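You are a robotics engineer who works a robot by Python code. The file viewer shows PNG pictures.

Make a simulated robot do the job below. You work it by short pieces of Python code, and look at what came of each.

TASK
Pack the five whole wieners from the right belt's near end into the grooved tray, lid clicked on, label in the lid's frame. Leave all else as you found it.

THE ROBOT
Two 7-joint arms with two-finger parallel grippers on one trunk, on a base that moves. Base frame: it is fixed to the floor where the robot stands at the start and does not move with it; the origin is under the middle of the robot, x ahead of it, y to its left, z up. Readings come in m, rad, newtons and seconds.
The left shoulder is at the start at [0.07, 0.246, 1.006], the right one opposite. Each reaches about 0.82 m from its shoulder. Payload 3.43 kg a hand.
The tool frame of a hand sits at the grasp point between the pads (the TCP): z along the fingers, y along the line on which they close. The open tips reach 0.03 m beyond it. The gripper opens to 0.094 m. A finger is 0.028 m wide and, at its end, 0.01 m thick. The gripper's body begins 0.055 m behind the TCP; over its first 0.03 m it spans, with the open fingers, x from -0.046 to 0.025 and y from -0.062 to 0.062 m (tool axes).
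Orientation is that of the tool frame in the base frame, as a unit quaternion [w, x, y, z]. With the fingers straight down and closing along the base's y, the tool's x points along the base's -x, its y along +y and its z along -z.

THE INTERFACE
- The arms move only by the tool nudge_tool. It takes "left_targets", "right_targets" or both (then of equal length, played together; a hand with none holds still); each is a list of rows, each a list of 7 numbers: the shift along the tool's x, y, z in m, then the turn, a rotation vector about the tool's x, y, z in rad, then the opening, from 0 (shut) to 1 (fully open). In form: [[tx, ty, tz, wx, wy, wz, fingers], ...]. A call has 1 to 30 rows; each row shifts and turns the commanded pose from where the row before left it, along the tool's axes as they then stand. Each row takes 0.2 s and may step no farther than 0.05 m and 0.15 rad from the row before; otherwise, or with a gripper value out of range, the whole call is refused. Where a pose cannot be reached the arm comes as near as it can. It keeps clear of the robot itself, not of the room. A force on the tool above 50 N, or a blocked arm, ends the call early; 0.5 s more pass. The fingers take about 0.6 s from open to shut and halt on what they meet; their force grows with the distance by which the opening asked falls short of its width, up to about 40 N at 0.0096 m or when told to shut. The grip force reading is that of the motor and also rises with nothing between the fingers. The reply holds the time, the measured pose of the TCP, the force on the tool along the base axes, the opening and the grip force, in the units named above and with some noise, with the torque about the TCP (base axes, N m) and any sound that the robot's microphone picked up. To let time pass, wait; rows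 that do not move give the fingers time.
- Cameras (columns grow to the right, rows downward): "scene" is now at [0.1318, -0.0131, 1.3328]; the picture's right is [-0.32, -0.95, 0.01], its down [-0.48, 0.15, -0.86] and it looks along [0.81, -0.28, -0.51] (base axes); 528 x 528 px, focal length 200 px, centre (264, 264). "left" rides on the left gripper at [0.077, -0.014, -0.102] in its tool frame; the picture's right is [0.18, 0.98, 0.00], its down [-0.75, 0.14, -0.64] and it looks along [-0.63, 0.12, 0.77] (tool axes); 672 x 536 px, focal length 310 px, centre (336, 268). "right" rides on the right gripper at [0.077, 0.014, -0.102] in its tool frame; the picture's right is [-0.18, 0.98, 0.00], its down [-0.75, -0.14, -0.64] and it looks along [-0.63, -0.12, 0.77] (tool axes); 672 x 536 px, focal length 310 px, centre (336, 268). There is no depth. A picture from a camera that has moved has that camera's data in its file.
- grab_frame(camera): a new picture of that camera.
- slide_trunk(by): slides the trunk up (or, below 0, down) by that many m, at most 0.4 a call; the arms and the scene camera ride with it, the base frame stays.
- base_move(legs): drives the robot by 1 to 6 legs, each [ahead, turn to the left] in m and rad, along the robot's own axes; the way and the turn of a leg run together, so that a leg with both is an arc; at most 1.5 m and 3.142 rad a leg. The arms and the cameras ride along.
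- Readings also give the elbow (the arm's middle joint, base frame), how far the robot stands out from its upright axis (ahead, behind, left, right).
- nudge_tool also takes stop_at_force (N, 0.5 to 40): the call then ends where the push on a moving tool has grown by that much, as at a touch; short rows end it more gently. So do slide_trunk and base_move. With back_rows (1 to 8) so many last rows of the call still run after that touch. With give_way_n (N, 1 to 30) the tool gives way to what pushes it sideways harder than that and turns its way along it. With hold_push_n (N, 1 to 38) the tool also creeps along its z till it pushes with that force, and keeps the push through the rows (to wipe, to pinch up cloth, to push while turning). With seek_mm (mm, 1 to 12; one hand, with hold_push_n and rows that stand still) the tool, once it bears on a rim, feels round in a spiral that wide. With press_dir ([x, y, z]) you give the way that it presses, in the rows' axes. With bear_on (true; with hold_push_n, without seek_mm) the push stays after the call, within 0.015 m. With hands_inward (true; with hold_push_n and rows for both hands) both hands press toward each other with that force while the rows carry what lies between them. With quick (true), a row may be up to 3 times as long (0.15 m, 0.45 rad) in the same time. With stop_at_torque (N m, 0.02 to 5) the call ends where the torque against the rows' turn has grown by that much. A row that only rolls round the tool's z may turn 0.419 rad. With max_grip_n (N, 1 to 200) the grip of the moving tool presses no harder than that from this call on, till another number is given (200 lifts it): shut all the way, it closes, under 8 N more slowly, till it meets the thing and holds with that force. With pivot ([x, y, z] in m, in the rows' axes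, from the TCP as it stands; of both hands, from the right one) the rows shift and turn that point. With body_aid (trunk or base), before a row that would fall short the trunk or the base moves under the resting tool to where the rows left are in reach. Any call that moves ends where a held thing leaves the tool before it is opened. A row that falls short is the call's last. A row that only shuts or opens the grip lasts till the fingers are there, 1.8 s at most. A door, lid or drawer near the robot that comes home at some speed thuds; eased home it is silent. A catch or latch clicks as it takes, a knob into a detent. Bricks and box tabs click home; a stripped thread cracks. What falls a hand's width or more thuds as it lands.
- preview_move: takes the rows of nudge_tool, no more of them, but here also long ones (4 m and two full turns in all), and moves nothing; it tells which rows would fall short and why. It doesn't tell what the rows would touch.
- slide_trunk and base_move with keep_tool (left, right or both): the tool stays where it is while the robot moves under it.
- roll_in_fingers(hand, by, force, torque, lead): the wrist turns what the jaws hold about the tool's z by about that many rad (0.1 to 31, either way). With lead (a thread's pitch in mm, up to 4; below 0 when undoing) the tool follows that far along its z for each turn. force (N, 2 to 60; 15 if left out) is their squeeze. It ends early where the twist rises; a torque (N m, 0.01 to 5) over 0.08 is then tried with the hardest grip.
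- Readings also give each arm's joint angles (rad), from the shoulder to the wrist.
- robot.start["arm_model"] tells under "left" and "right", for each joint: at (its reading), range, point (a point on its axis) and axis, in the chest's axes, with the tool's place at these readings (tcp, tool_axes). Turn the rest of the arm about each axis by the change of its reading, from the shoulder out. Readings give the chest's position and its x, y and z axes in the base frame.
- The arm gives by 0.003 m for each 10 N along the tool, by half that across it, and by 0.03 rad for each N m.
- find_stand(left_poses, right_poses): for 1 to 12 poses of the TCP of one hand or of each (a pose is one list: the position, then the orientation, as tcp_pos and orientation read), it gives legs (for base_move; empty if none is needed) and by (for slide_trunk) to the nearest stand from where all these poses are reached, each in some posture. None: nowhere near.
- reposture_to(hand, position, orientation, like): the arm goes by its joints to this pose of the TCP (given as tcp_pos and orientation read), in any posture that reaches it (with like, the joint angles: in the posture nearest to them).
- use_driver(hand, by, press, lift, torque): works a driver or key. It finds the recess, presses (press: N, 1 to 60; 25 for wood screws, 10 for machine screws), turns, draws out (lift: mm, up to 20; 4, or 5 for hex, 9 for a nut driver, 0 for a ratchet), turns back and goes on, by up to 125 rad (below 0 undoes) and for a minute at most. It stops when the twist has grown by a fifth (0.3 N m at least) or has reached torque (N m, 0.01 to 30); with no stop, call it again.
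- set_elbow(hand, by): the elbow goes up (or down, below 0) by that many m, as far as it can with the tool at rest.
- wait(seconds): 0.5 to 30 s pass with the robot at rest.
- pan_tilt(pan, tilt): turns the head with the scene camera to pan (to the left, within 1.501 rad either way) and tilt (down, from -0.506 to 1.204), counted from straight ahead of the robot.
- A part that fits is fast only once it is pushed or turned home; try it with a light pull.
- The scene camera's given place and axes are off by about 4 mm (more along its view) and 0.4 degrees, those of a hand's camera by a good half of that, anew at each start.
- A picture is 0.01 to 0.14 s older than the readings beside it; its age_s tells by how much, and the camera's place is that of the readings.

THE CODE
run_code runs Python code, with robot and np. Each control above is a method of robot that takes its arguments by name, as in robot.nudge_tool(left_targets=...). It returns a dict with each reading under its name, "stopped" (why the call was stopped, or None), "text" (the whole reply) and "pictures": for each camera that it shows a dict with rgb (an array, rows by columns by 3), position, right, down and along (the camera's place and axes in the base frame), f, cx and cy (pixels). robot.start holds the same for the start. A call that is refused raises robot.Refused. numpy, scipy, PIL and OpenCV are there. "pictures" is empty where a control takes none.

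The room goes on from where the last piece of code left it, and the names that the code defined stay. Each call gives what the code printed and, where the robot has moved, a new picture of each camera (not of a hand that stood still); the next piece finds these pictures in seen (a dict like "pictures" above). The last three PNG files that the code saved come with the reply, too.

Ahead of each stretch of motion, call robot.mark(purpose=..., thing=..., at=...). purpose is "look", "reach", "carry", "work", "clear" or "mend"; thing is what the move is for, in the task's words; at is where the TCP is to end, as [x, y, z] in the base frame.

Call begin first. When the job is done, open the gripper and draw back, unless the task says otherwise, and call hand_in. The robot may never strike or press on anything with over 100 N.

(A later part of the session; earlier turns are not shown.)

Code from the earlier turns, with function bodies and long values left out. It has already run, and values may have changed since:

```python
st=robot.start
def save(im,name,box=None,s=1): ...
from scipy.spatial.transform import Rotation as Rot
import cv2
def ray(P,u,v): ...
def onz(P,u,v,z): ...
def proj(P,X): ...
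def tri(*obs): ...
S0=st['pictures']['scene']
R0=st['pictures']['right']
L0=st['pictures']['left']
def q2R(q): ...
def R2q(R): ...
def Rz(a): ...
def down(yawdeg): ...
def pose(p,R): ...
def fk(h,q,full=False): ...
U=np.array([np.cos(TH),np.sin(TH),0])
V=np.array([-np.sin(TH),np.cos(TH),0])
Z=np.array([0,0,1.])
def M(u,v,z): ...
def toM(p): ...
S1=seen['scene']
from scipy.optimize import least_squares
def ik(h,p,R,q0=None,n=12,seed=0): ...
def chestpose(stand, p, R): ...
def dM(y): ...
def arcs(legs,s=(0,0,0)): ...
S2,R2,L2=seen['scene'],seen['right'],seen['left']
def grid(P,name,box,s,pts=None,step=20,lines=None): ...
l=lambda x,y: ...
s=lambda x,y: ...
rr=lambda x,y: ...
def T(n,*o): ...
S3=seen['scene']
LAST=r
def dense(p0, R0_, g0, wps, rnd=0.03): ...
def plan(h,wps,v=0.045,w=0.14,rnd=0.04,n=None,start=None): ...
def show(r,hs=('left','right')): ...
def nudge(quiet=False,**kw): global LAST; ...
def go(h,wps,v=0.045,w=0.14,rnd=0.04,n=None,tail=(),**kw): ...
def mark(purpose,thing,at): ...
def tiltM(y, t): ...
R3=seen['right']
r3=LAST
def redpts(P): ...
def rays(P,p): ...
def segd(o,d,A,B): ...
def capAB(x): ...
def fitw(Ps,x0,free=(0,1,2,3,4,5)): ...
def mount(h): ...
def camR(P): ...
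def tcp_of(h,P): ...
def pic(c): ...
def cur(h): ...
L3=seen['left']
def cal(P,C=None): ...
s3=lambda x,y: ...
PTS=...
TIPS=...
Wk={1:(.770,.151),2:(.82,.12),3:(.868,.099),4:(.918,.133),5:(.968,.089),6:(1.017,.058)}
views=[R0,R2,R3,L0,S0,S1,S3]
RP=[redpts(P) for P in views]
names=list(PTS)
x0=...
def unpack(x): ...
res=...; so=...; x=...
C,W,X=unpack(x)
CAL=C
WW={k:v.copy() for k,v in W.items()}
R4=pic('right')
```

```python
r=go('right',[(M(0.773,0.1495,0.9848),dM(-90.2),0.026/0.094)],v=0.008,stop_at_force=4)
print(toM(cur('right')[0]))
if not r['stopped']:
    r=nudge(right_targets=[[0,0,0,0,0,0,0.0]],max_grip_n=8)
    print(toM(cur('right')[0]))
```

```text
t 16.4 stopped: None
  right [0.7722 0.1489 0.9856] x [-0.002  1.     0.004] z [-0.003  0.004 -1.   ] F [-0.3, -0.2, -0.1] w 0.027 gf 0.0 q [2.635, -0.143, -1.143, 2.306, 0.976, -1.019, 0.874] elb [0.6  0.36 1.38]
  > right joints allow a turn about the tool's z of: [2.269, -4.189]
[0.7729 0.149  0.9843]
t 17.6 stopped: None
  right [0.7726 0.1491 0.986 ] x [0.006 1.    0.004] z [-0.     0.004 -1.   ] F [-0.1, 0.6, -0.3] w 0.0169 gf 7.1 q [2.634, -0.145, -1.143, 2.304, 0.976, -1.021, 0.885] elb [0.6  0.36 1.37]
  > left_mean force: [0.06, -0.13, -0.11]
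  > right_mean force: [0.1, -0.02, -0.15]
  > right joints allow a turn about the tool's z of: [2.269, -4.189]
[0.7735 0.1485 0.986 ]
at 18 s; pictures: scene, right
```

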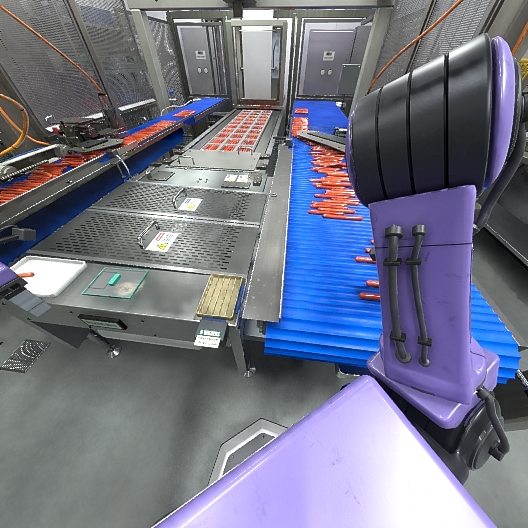

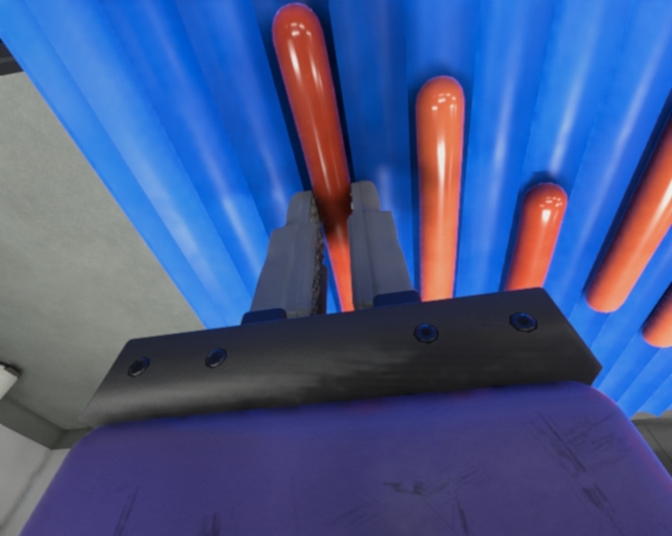

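```python
PRED={}
def meas(h):
    p1,R1=tcp_of(h,pic(h));p2,R2_=np.array(LAST[h+'_tcp_pos']),q2R(LAST[h+'_orientation'])
    return (p1+p2)/2,Rot.from_matrix([R1,R2_]).mean().as_matrix()
def cur(h): return meas(h)
def cpic(c):
    P=pic(c);P['cam']=c;return P
wp=[(M(0.773,0.1495,1.045),None),(M(0.812,0.677,1.045),dM(0)),(M(0.812,0.677,0.93),None)]
rows=plan('right',wp,rnd=0.05);print(len(rows))
pv=robot.preview_move(right_targets=rows)['text'];print(pv)
if 'fall short' not in pv:
    mark('carry','first wiener to the grooved tray',M(0.812,0.677,0.862))
    r=nudge(right_targets=rows)
    R5=cpic('right');r5=r
```

```text
18
right hand would fall short: row 6, 7 (row 6: the arm would meet the robot's body; short by 0.037 m and 0.105 rad; another posture of the arm reaches the last pose; with body_aid the robot looks for a place from which the rows are in reach)
at 18 s; pictures: scene
```

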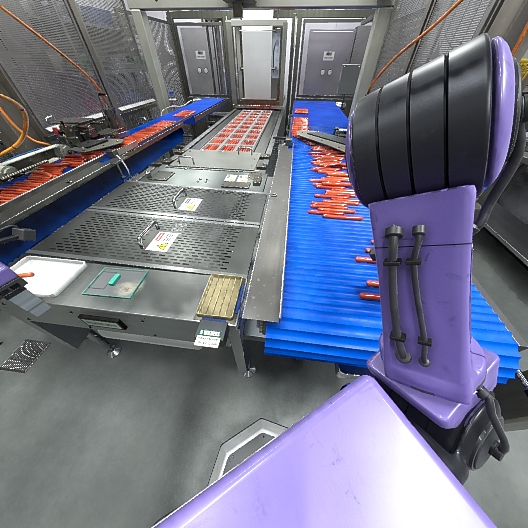

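```python
for via in [(0.83,0.3),(0.87,0.3),(0.9,0.27),(0.92,0.35)]:
    wp=[(M(0.773,0.1495,1.045),None),(M(*via,1.045),dM(-60)),(M(0.812,0.677,1.045),dM(0)),(M(0.812,0.677,0.93),None)]
    rows=plan('right',wp,rnd=0.06)
    print(via,len(rows),robot.preview_move(right_targets=rows+[[0,0,0.07,0,0,0,0]])['text'])
```

```text
(0.83, 0.3) 18 every row is in reach
(0.87, 0.3) 18 every row is in reach
(0.9, 0.27) 19 every row is in reach
(0.92, 0.35) 19 every row is in reach
at 18 s; pictures: scene
```

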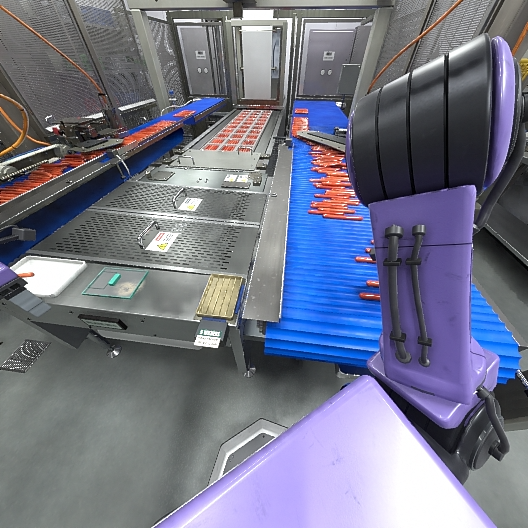

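```python
wp=[(M(0.773,0.1495,1.045),None),(M(0.86,0.3,1.045),dM(-60)),(M(0.812,0.677,1.045),dM(0)),(M(0.812,0.677,0.93),None)]
mark('carry','first wiener to the grooved tray',M(0.812,0.677,0.862))
r=go('right',wp,rnd=0.06)
R5=cpic('right');r5=r;S5=cpic('scene')
grid(R5,'a.png',(160,0,520,330),3)
```

```text
t 21.7 stopped: None
  right [0.8103 0.678  0.93  ] x [-1.    -0.003 -0.001] z [ 0.001 -0.002 -1.   ] F [1.1, 0.6, 0.0] w 0.0164 gf 6.8 q [2.299, -0.22, 0.204, 1.333, 0.288, -1.107, 1.215] elb [0.64 0.45 1.29]
  > right joints allow a turn about the tool's z of: [0.524, -5.061]
at 22 s; pictures: scene, right, a.png
```

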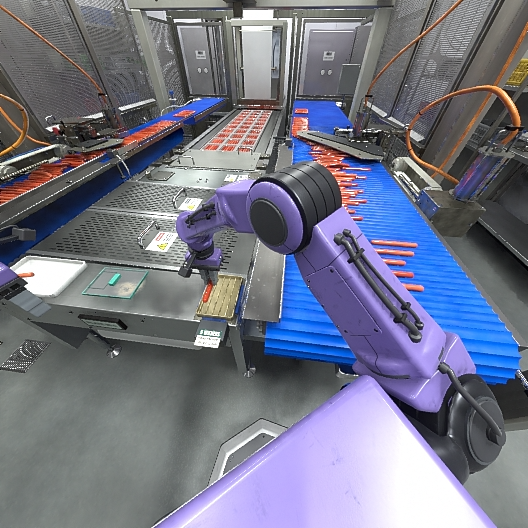

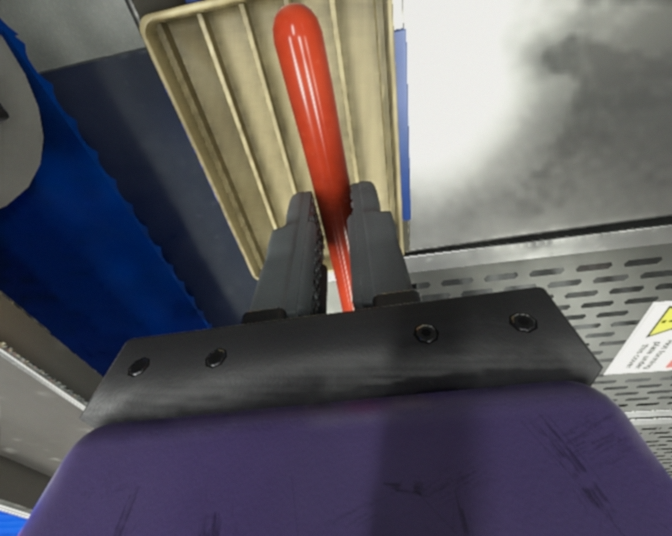

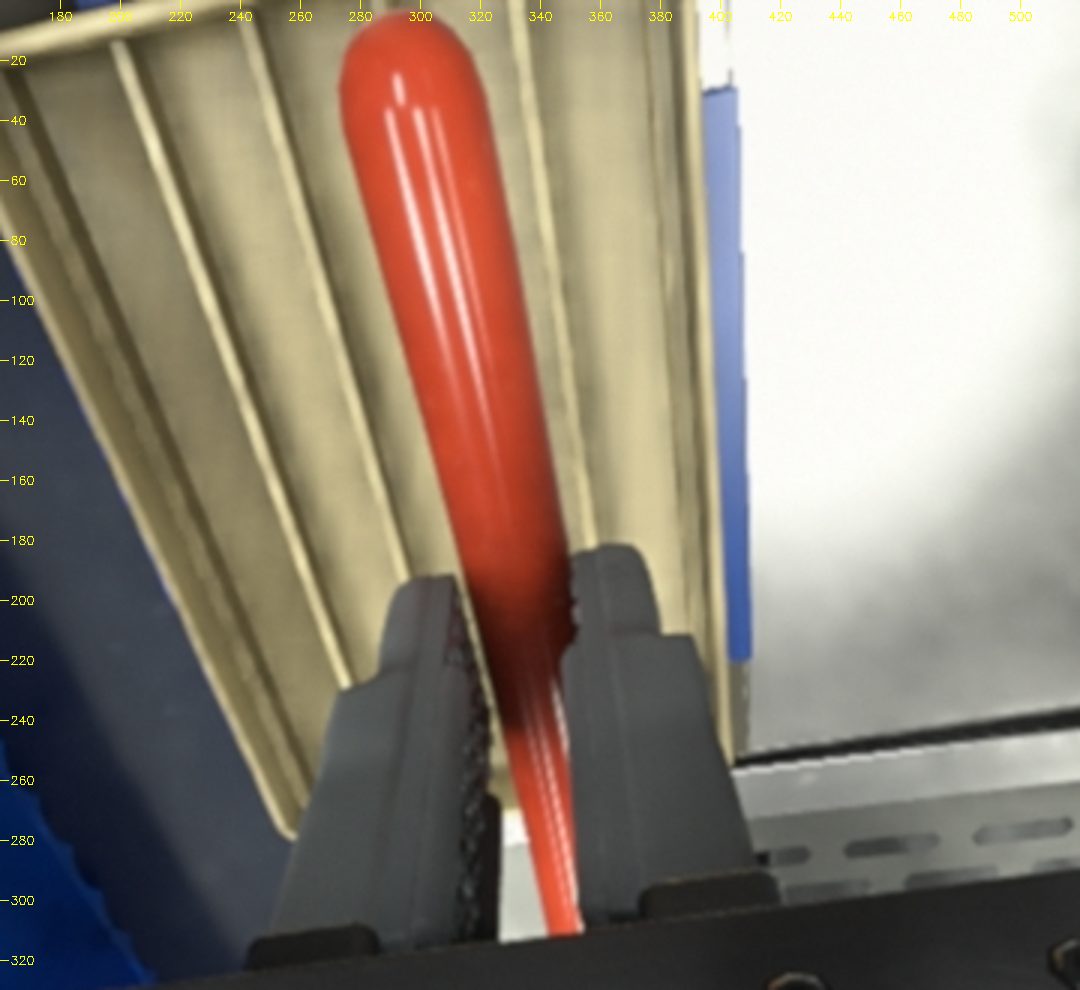

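```python
q5=lambda x,y:(R5,160+x/3,y/3)
OBS=[('rib',-1.5,q5(119,46)),('rib',-1.5,q5(345,680)),('rib',-.5,q5(246,14)),('rib',-.5,q5(402,570)),('rib',1.5,q5(515,4)),('rib',1.5,q5(589,540)),('rib',.5,q5(487,690)),
('side',-1,q5(0,232)),('side',-1,q5(277,825)),('side',1,q5(698,10)),('side',1,q5(729,650)),('end',1,q5(513,811)),('end',-1,q5(0,30)),('end',-1,q5(150,0)),
('rib',-1.5,l(483,468)),('rib',-1.5,l(122,850)),('rib',-.5,l(547,528)),('rib',-.5,l(188,890)),('rib',.5,l(604,592)),('rib',.5,l(241,938)),('rib',1.5,l(655,650)),('rib',1.5,l(298,980)),
('side',-1,l(397,397)),('side',-1,l(103,727)),('side',1,l(725,728)),('side',1,l(370,1040)),('end',1,l(330,1041)),('end',1,l(110,878)),('end',-1,l(440,400)),('end',-1,l(722,688)),
('rib',1.5,rr(862,246)),('rib',1.5,rr(234,866)),('rib',.5,rr(795,200)),('rib',.5,rr(170,835)),('side',1,rr(975,338)),('side',1,rr(340,930)),('end',1,rr(295,937)),('end',1,rr(115,840)),('end',-1,rr(775,134)),('end',-1,rr(975,284)),
('side',1,s(200,378)),('side',1,s(445,121)),('side',-1,s(741,262)),('side',-1,s(530,553)),('end',1,s(475,118)),('end',1,s(735,240)),('end',-1,s(215,411)),('end',-1,s(495,559)),
('side',1,s3(113,480)),('side',1,s3(253,100)),('side',-1,s3(578,130)),('side',-1,s3(484,505)),('end',1,s3(280,89)),('end',1,s3(565,111)),('end',-1,s3(135,497)),('end',-1,s3(460,525))]
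def tline(t,kind,k):
    c=M(t[0],t[1],0);a=U*np.cos(t[2])+V*np.sin(t[2]);b=np.cross(Z,a)
    if kind=='rib': o=c+b*k*t[7]+Z*t[6];return o-a*(t[3]-.004),o+a*(t[3]-.004)
    if kind=='side': o=c+b*k*t[4]+Z*t[5];return o-a*t[3],o+a*t[3]
    o=c+a*k*t[3]+Z*t[5];return o-b*t[4],o+b*t[4]
def ldist(Q,A,B,uv):
    a,b=proj(Q,A),proj(Q,B);d=(b-a)/np.linalg.norm(b-a);e=np.array(uv)-a;return d[0]*e[1]-d[1]*e[0]
VW=[R5,L2,R2,S2,S3]
def jit(Q,e):
    Q=dict(Q);Q['position']=Q['position']+e[:3];A=cv2.Rodrigues(np.array(e[3:]))[0]@np.array([Q['right'],Q['down'],Q['along']]).T;Q['right'],Q['down'],Q['along']=A.T;return Q
def tres(y):
    E=y[8:].reshape(-1,6);Q={id(P):jit(cal(P),e) for P,e in zip(VW,E)}
    return np.r_[[ldist(Q[id(o[0])],*tline(y,kind,k),o[1:])/0.6 for kind,k,o in OBS],(E/([.001]*3+[.0025]*3)).ravel()]
so=least_squares(tres,np.r_[.812,.655,0,.088,.061,.839,.829,.022,np.zeros(30)],loss='soft_l1',x_scale=0.001)
TR=so.x[:8];print(TR,np.sqrt(np.diag(np.linalg.inv(so.jac.T@so.jac)))[:8]);print(so.fun.round(1))
TL=lambda t:[tline(t,'rib',k) for k in (-1.5,-.5,.5,1.5)]+[tline(t,kd,k) for kd in ('side','end') for k in (1,-1)]
grid(cal(R5),'a.png',(120,0,480,330),3,lines=TL(TR))
grid(cal(L2),'b.png',(210,40,420,260),5,lines=TL(TR))
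print(toM(cur('right')[0]))
```

```text
[ 0.8112  0.6552 -0.004   0.088   0.0625  0.8377  0.8257  0.0226] [0.001  0.0009 0.0028 0.0005 0.0004 0.0018 0.0019 0.0002]
[ 0.2  0.1 -1.1 -0.  -0.2  0.5 19.8 -0.  -0.   0.5 -1.3 -0.5 -1.2  2.3
  0.3  0.2  0.2 -0.2 -0.7 -0.3 -0.  -0.9 -0.1  0.2  1.7 -0.2 -0.1  0.5
  0.3 -0.9  0.3  0.2 -0.6  0.4  0.  -0.9  1.1 -0.8 -0.6  0.5 -0.1 -0.
 -0.5  0.1  0.9 -0.1 -0.4  0.3  1.4 -0.9 -0.2  0.2 -0.4  0.6 -0.9  0.7
  0.2  0.3  0.9  0.1 -0.1  0.8  0.  -0.2 -0.1  0.   0.2 -0.8 -0.1 -0.2
 -0.3 -0.6  0.3  0.2 -0.3 -0.1 -0.3  0.   0.8 -0.2  0.1  0.1  0.   0.3
 -0.1 -0.1]
[0.8113 0.6777 0.929 ]
at 22 s; pictures: a.png, b.png
```

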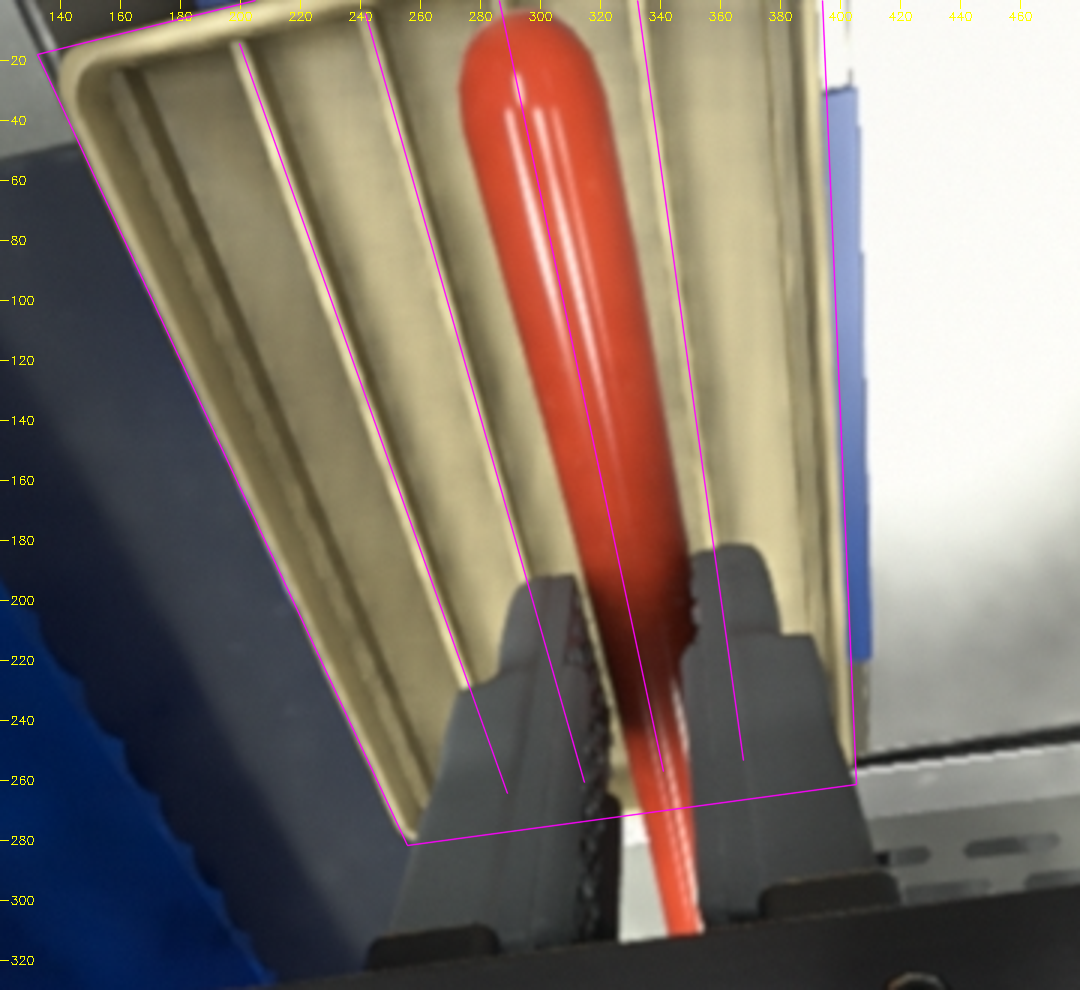

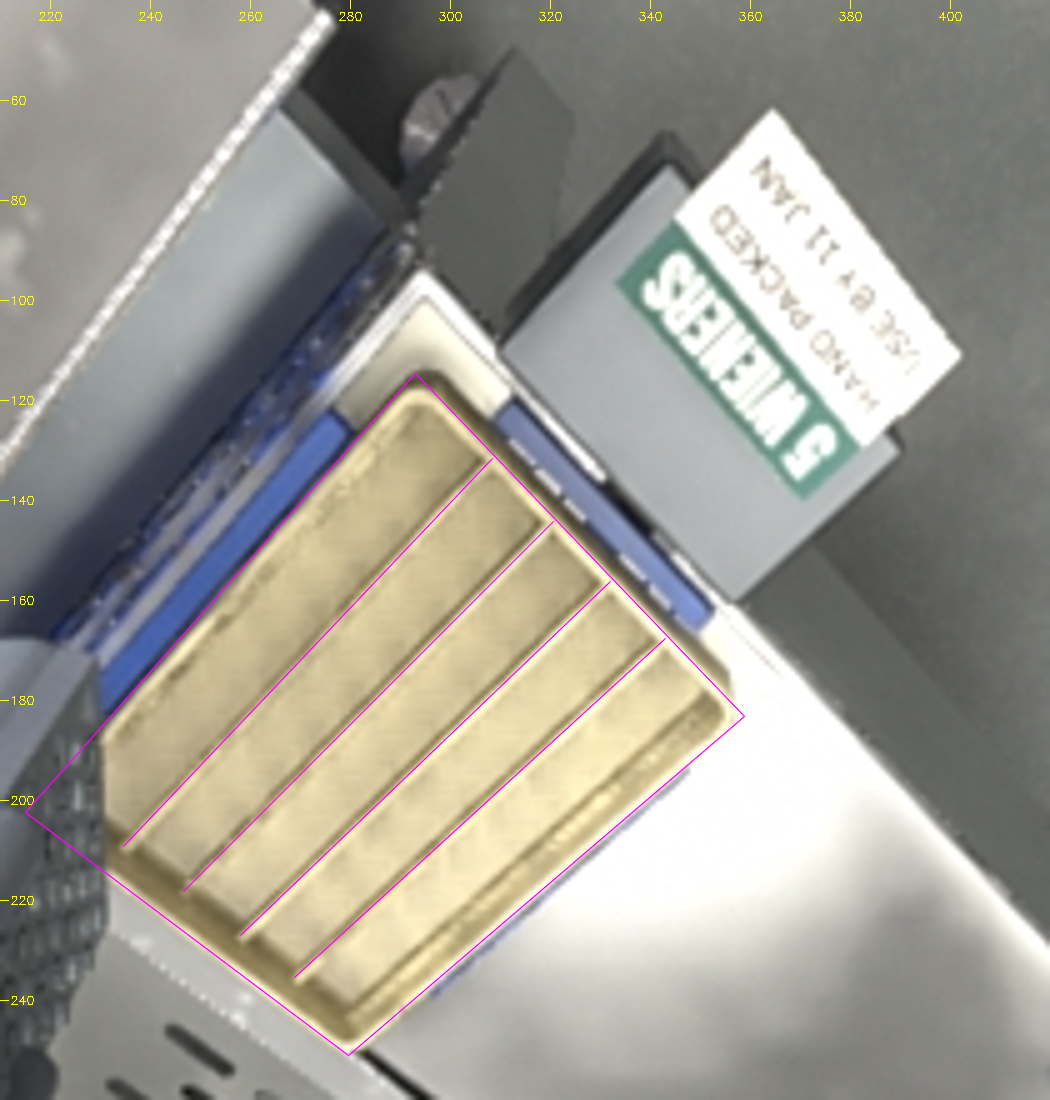

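```python
def groove(k,z): return M(TR[0],TR[1]+(k-3)*TR[7],z)
RT=dM(np.degrees(TR[2]))
r=go('right',[(groove(4,0.870),RT)],v=0.03)
r=go('right',[(groove(4,0.856),RT)],v=0.004,stop_at_force=2.5)
R6=cpic('right')
grid(cal(R6),'a.png',(60,0,560,330),2,lines=TL(TR))
```

```text
t 22.9 stopped: None
  right [0.8113 0.6767 0.8706] x [-1.     0.008 -0.001] z [ 0.001 -0.002 -1.   ] F [0.1, 0.6, -0.8] w 0.0164 gf 7.1 q [2.168, -0.206, 0.216, 1.309, 0.176, -0.99, 1.232] elb [0.66 0.46 1.26]
  > right joints allow a turn about the tool's z of: [0.873, -5.061]
t 24.7 stopped: stopped in row 6 (right hand): the force on the tool changed by as much as was asked; the commanded pose now lies on the row's line, as far along as the tool got
  right [0.8103 0.6782 0.86  ] x [-1.     0.008 -0.001] z [ 0.001 -0.002 -1.   ] F [0.9, 0.0, 0.9] w 0.0164 gf 6.6 q [2.142, -0.213, 0.209, 1.3, 0.171, -0.969, 1.227] elb [0.65 0.46 1.25]
  > right joints allow a turn about the tool's z of: [0.873, -5.061]
  > stopped in row 6 (right hand): the force on the tool changed by as much as was asked; the commanded pose now lies on the row's line, as far along as the tool got
at 25 s; pictures: scene, right, a.png
```

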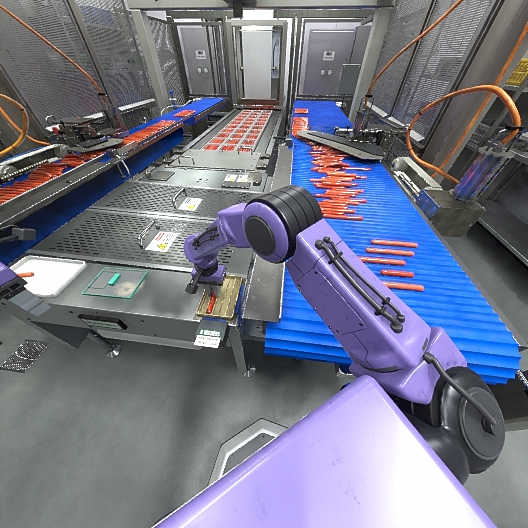

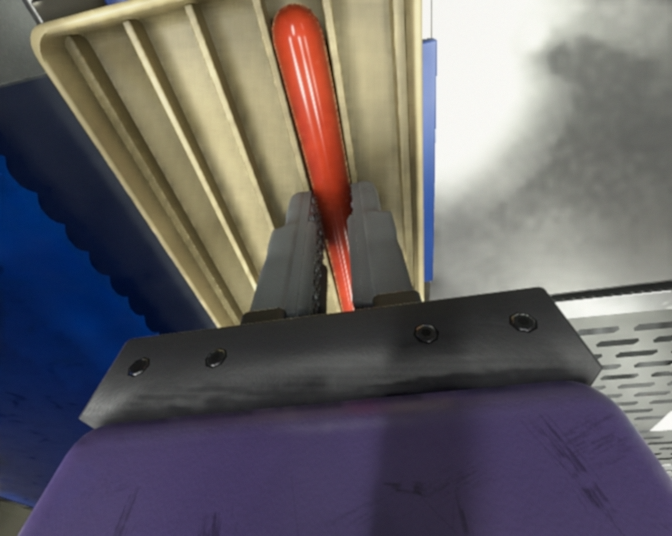

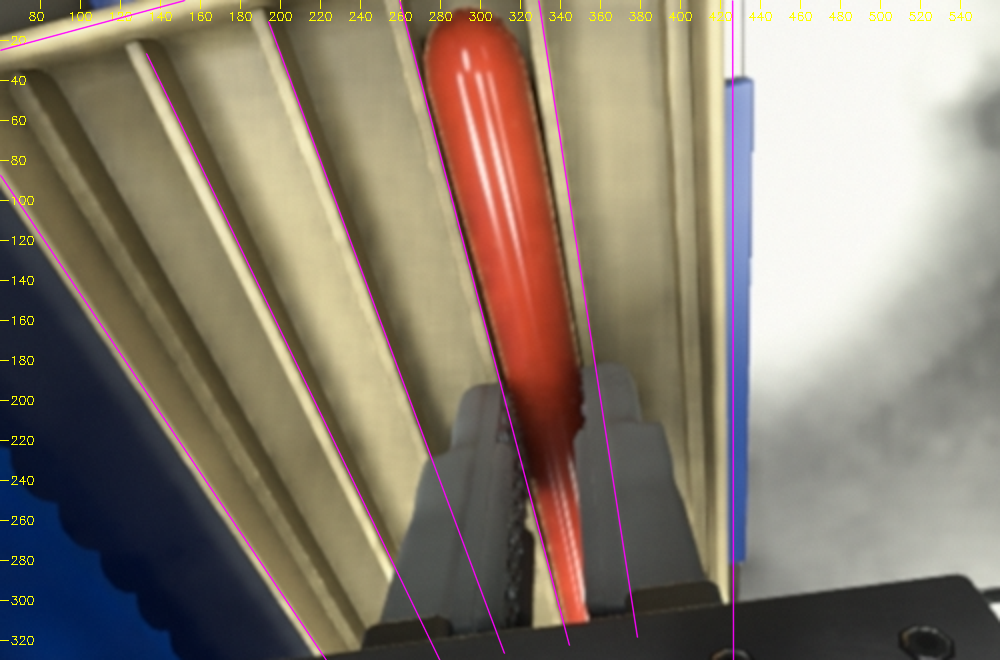

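```python
mark('clear','first wiener',groove(4,0.861))
r=nudge(right_targets=[[0,0,-0.0008,0,0,0,0.026/0.094],[0,0,0,0,0,0,0.026/0.094]])
R7=cpic('right')
print(fitw([cal(R3),cal(R4),cal(S5)],WW[2],(0,1,3)))
wp=[(groove(4,1.035),None,None),(M(0.86,0.3,1.035),dM(-60),0.034/0.094),(M(WW[2][0],WW[2][1]+.0005,1.035),dM(-90.2),None),(M(WW[2][0],WW[2][1]+.0005,1.005),None,None)]
rows=plan('right',wp,rnd=0.05)
pv=robot.preview_move(right_targets=rows)['text'];print(len(rows),pv)
if 'fall short' not in pv and r['right_gripper_width']>0.022:
    mark('reach','second wiener',M(WW[2][0],WW[2][1],0.985))
    r=nudge(right_targets=rows)
    R8=cpic('right');print(fitw([cal(R8)],WW[2],(0,1,3)),toM(cur('right')[0]))
grid(cal(R7),'a.png',(60,0,560,330),2)
grid(cpic('scene'),'b.png',(185,265,295,355),6)
```

```text
t 25.5 stopped: None
  right [0.8098 0.6776 0.8597] x [-1.     0.008 -0.001] z [ 0.001 -0.002 -1.   ] F [0.7, -1.3, -0.5] w 0.0258 gf 0.1 q [2.143, -0.213, 0.209, 1.3, 0.171, -0.97, 1.227] elb [0.66 0.46 1.25]
  > right joints allow a turn about the tool's z of: [0.873, -5.061]
(array([0.8218, 0.1191, 0.9577, 0.0102, 0.1579, 0.0081]), [280, 364, 26], 0.00052)
19 every row is in reach
t 29.9 stopped: None
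  right [0.8238 0.1187 1.0026] x [-0.     1.     0.006] z [ 0.001  0.006 -1.   ] F [-1.2, 0.7, -0.2] w 0.0345 gf 0.0 q [2.698, 0.04, -1.124, 2.068, 0.782, -1.056, 1.054] elb [0.62 0.31 1.38]
  > right joints allow a turn about the tool's z of: [2.094, -4.363]
(array([ 0.8223,  0.1184,  0.9577, -0.0039,  0.1579,  0.0081]), [425], 0.00047) [0.8246 0.1186 1.0024]
at 30 s; pictures: scene, right, a.png, b.png
```

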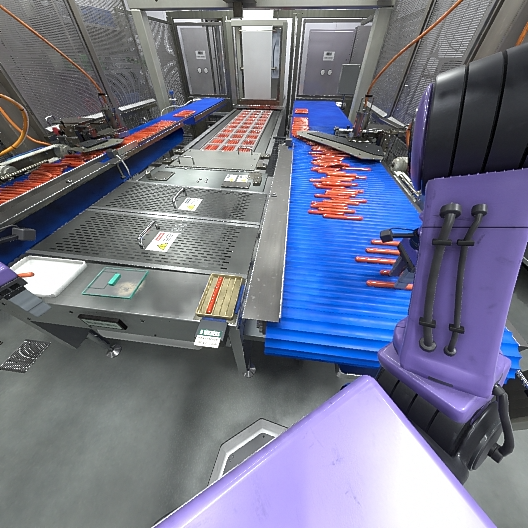

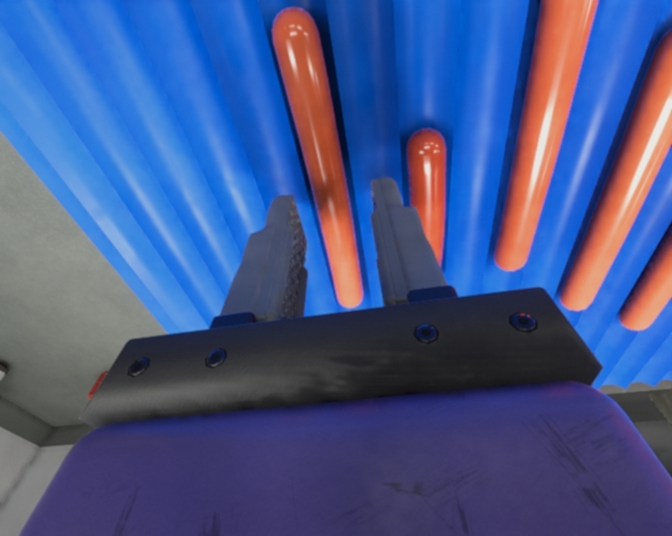

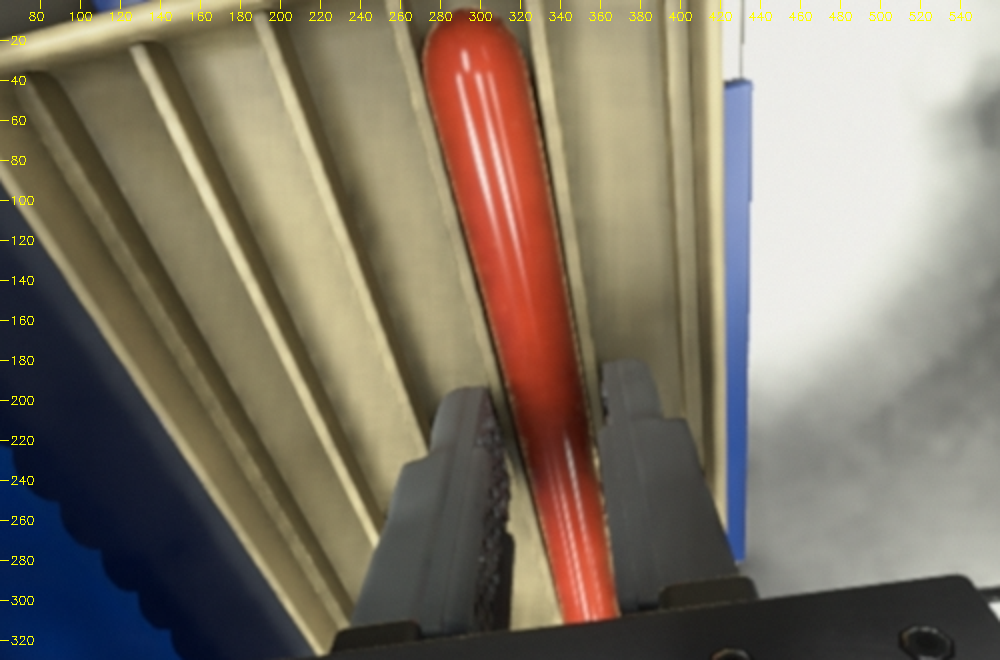

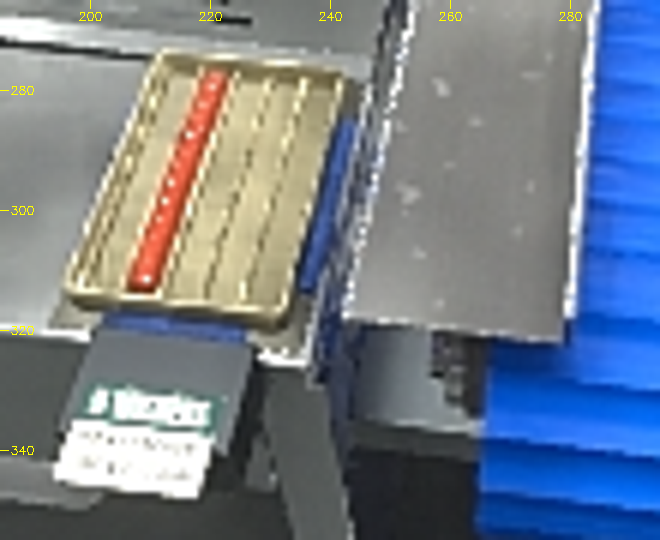

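```python
def grip_wiener(k):
    x=fitw([cal(cpic('right'))],WW[k],(0,1,3))[0];print('fit',x)
    assert np.abs(x[:2]-WW[k][:2]).max()<0.006
    r=go('right',[(M(x[0],x[1],0.985),dM(-90.2),0.027/0.094)],v=0.012,quiet=True)
    assert not r['stopped'] and abs(r['right_wrist_force'][2])<4,r['text']
    r=nudge(right_targets=[[0,0,0,0,0,0,0.0]],max_grip_n=8)
    assert 0.014<r['right_gripper_width']<0.019
    return x
x=grip_wiener(2)
wp=[(M(x[0],x[1],1.045),None),(M(0.86,0.3,1.045),dM(-58)),(groove(2,1.045),RT),(groove(2,0.885),None)]
rows=plan('right',wp,rnd=0.05)
pv=robot.preview_move(right_targets=rows)['text'];print(len(rows),pv)
if 'fall short' not in pv:
    mark('carry','second wiener to the grooved tray',groove(2,0.860))
    r=nudge(right_targets=rows)
    R9=cpic('right');TR[5]=0.840;TR[6]=0.829
    grid(cal(R9),'a.png',(60,0,560,330),2,lines=TL(TR))
```

```text
fit [ 0.8223  0.1184  0.9577 -0.0039  0.1579  0.0081]
t 32.1 stopped: None
  right [0.822  0.119  0.9854] x [-0.     1.    -0.003] z [ 0.001 -0.003 -1.   ] F [0.8, -0.5, -0.2] w 0.017 gf 5.6 q [2.681, 0.065, -1.107, 2.093, 0.778, -0.988, 1.018] elb [0.63 0.3  1.38]
  > left_mean force: [0.07, 0.06, 0.04]
  > right_mean force: [0.01, 0.11, 0.0]
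  > right joints allow a turn about the tool's z of: [2.094, -4.363]
18 every row is in reach
t 36.1 stopped: None
  right [0.8122 0.6314 0.8864] x [-1.     0.005  0.003] z [-0.003  0.003 -1.   ] F [1.3, 0.1, -0.8] w 0.017 gf 5.3 q [2.309, -0.218, 0.124, 1.51, 0.321, -0.911, 1.045] elb [0.64 0.45 1.29]
  > right joints allow a turn about the tool's z of: [0.524, -5.061]
at 36 s; pictures: scene, right, a.png
```

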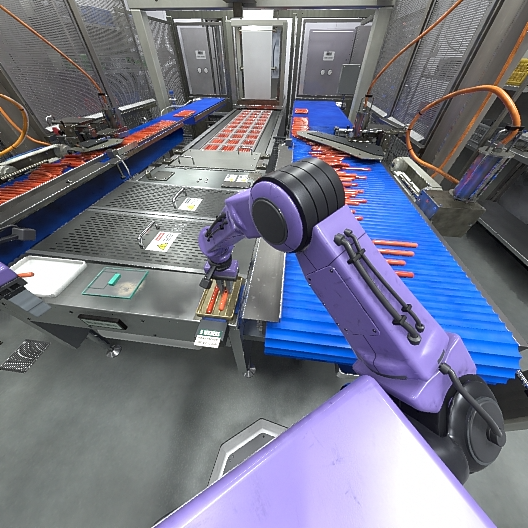

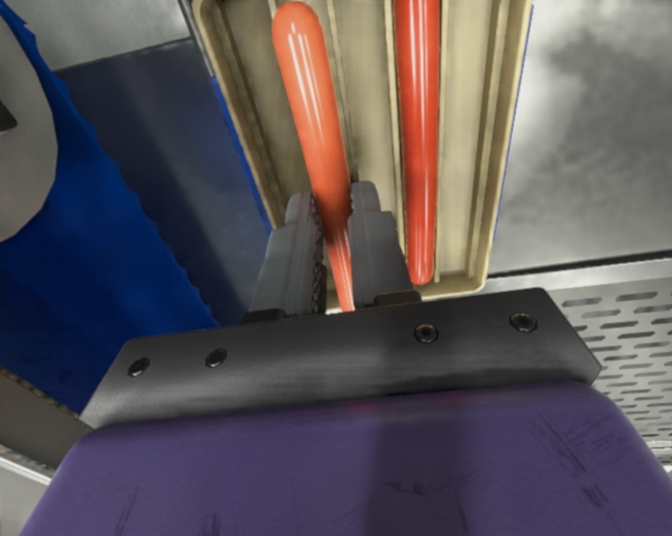

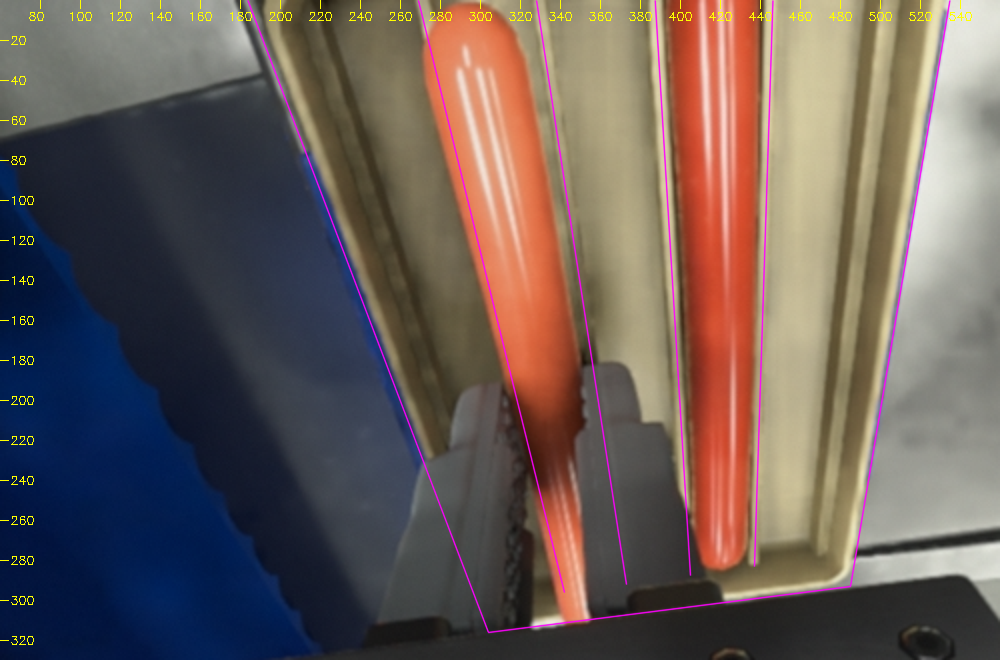

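```python
def to_wiener(k,name,first):
    wp=first+[(M(max(0.86,WW[k][0]-0.06),0.3,1.035),dM(-60),0.034/0.094),(M(WW[k][0],WW[k][1],1.035),dM(-90.2),None),(M(WW[k][0],WW[k][1],1.006),None,None)]
    rows=plan('right',wp,rnd=0.05)
    pv=robot.preview_move(right_targets=rows)['text'];print(len(rows),pv)
    assert 'fall short' not in pv
    mark('reach',name,M(WW[k][0],WW[k][1],0.985))
    r=nudge(right_targets=rows)
    print(fitw([cal(cpic('right'))],WW[k],(0,1,3)),toM(cur('right')[0]))
def release(name,w=0.025):
    mark('clear',name,cur('right')[0])
    r=nudge(right_targets=[[0,0,0,0,0,0,w/0.094]])
    assert r['right_gripper_width']>0.02
r=go('right',[(groove(2,0.8608),RT)],v=0.012)
R10=cpic('right');S10=cpic('scene')
assert abs(r['right_wrist_force'][2])<5
release('second wiener');R11=cpic('right')
to_wiener(4,'third wiener',[(groove(2,1.045),None,None)])
grid(cal(R11),'a.png',(0,0,672,400),1.5,lines=TL(TR))
grid(S10,'b.png',(185,215,295,355),7)
grid(cpic('scene'),'c.png',(185,265,295,355),6)
```

```text
t 37.3 stopped: None
  right [0.812  0.6322 0.86  ] x [-1.     0.005 -0.006] z [ 0.006  0.    -1.   ] F [-0.2, 0.6, 0.4] w 0.017 gf 5.1 q [2.253, -0.236, 0.112, 1.501, 0.307, -0.848, 1.03] elb [0.64 0.45 1.28]
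  > right joints allow a turn about the tool's z of: [0.524, -5.061]
t 37.8 stopped: None
  right [0.811  0.6326 0.8618] x [-1.     0.005 -0.006] z [ 0.006  0.    -1.   ] F [-0.5, -1.2, 1.1] w 0.0254 gf 0.1 q [2.253, -0.236, 0.112, 1.501, 0.307, -0.85, 1.031] elb [0.64 0.45 1.28]
  > left_mean force: [-0.14, 0.04, 0.05]
  > right_mean force: [-0.16, -0.06, 0.35]
  > right joints allow a turn about the tool's z of: [0.524, -5.061]
18 every row is in reach
t 41.9 stopped: None
  right [0.9225 0.1324 1.0054] x [ 0.004  1.    -0.001] z [-0.003 -0.001 -1.   ] F [-0.1, 0.4, -0.4] w 0.0353 gf 0.0 q [2.646, 0.251, -0.942, 1.693, 0.627, -1.15, 1.381] elb [0.66 0.27 1.36]
  > right joints allow a turn about the tool's z of: [1.745, -4.712]
(array([ 0.9218,  0.1328,  0.9577, -0.004 ,  0.1579,  0.0081]), [425], 0.00048) [0.9223 0.1318 1.0048]
at 42 s; pictures: scene, right, a.png, b.png, c.png
```

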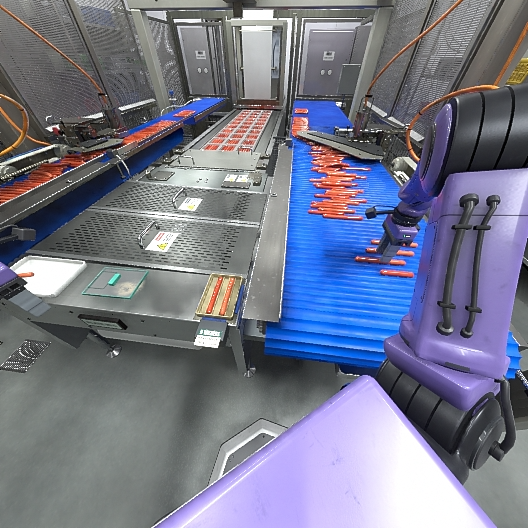

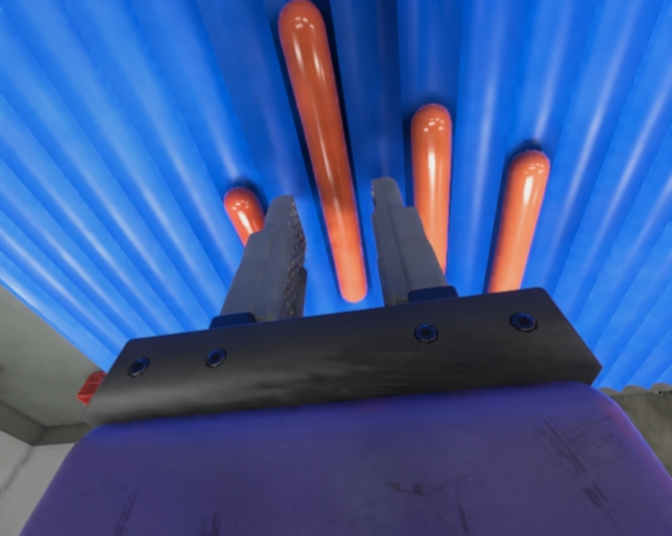

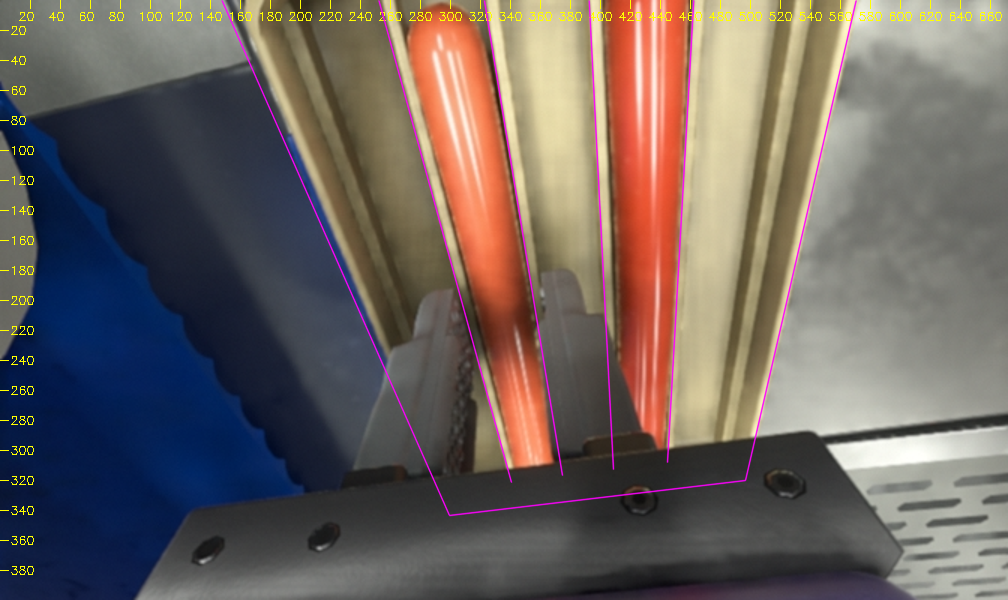

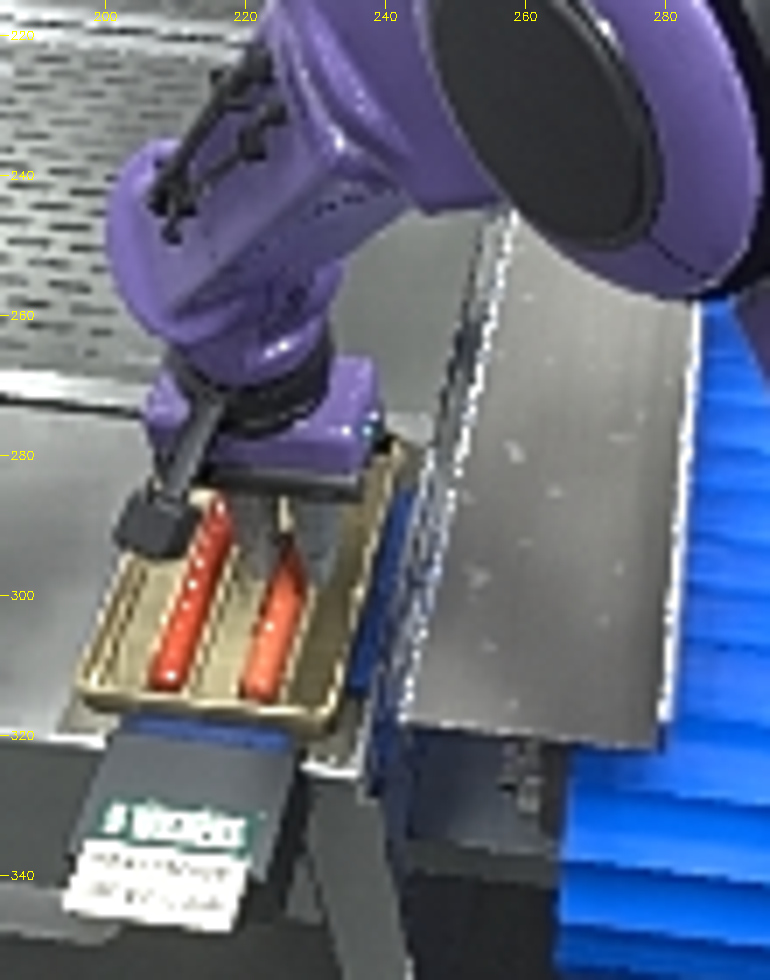

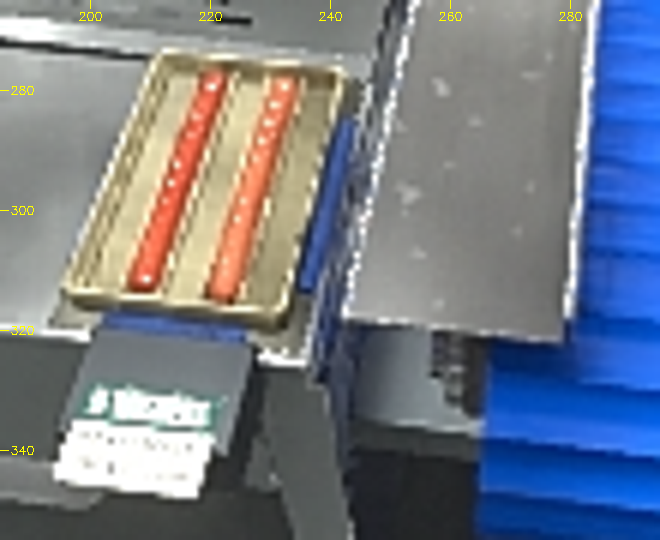

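```python
def carry(x,name,last,at):
    wp=[(M(x[0],x[1],1.045),None),(M(max(0.86,x[0]-0.06),0.3,1.045),dM(-58))]+last
    rows=plan('right',wp,rnd=0.05)
    pv=robot.preview_move(right_targets=rows)['text'];print(len(rows),pv)
    assert 'fall short' not in pv
    mark('carry',name+' to the grooved tray',at)
    r=nudge(right_targets=rows)
    grid(cal(cpic('right')),'a.png',(60,0,560,330),2,lines=TL(TR))
    return r
x=grip_wiener(4)
r=carry(x,'third wiener',[(groove(5,1.045),RT),(groove(5,0.885),None)],groove(5,0.871))
```

```text
fit [ 0.9218  0.1328  0.9577 -0.0041  0.1579  0.0081]
t 44.3 stopped: None
  right [0.9222 0.132  0.9848] x [ 0.004  1.    -0.002] z [-0.001 -0.002 -1.   ] F [1.0, 0.0, 0.1] w 0.0167 gf 8.4 q [2.62, 0.271, -0.927, 1.714, 0.62, -1.086, 1.351] elb [0.67 0.27 1.35]
  > left_mean force: [0.2, -0.04, -0.13]
  > right_mean force: [0.09, 0.06, 0.21]
  > right joints allow a turn about the tool's z of: [1.92, -4.712]
20 every row is in reach
t 48.9 stopped: None
  right [0.8099 0.703  0.8865] x [-1.     0.005  0.001] z [-0.001  0.002 -1.   ] F [-0.3, 0.4, -0.4] w 0.0169 gf 8.1 q [2.145, -0.216, 0.253, 1.21, 0.173, -1.082, 1.297] elb [0.66 0.46 1.25]
  > right joints allow a turn about the tool's z of: [0.873, -5.061]
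at 49 s; pictures: scene, right, a.png
```

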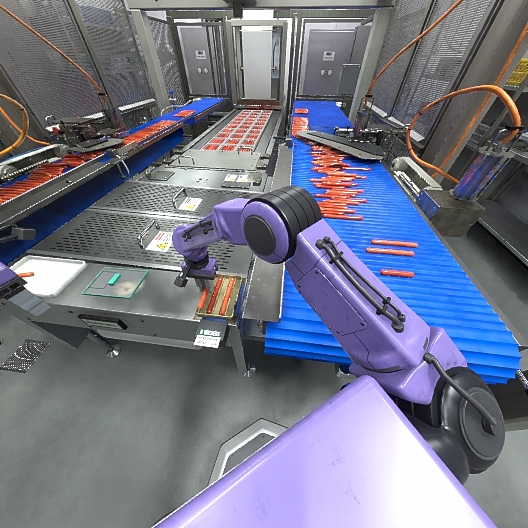

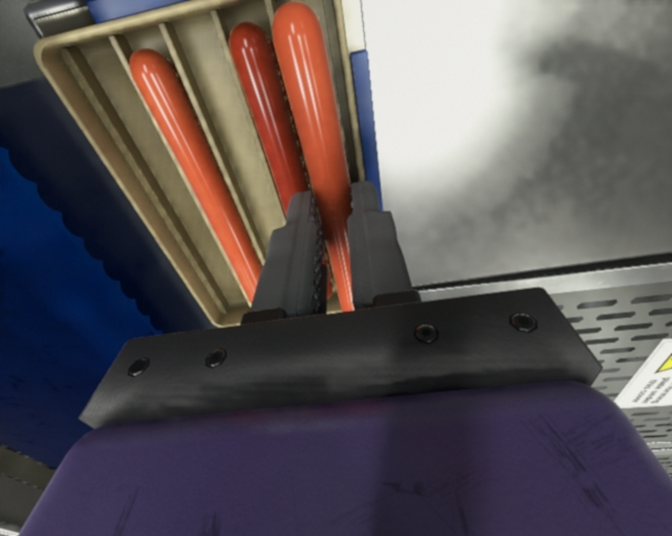

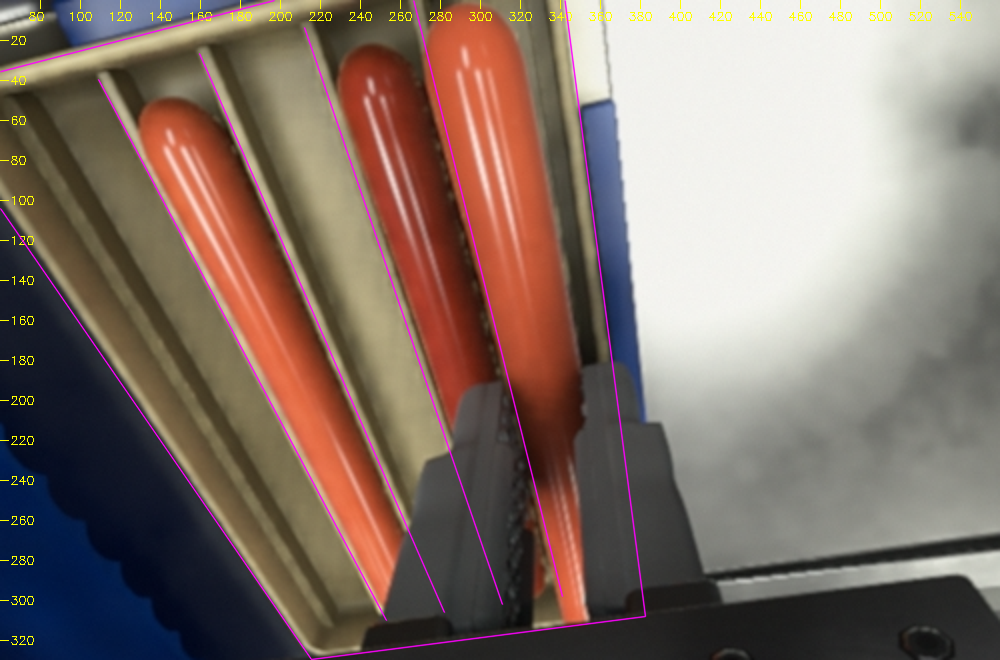

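```python
R12=cpic('right')
r=go('right',[(groove(5,0.869),RT)],v=0.004,stop_at_force=2.5)
print(toM(cur('right')[0]));R13=cpic('right')
if cur('right')[0][2]<0.877:
    mark('clear','third wiener',cur('right')[0])
    r=nudge(right_targets=[[0,0,-0.001,0,0,0,0.024/0.094]])
```

```text
t 50.5 stopped: None
  right [0.8118 0.6985 0.871 ] x [-1.     0.005 -0.001] z [ 0.001  0.004 -1.   ] F [1.0, -0.4, -0.7] w 0.0169 gf 8.0 q [2.112, -0.22, 0.241, 1.201, 0.162, -1.051, 1.283] elb [0.66 0.46 1.25]
  > right joints allow a turn about the tool's z of: [1.047, -5.061]
[0.8127 0.6989 0.8708]
t 51.3 stopped: None
  right [0.8122 0.6989 0.8714] x [-1.     0.005 -0.001] z [ 0.001  0.004 -1.   ] F [-0.2, 0.6, 0.2] w 0.0238 gf 0.1 q [2.112, -0.218, 0.239, 1.203, 0.162, -1.052, 1.283] elb [0.66 0.46 1.25]
  > right joints allow a turn about the tool's z of: [1.047, -5.061]
at 51 s; pictures: scene, right
```

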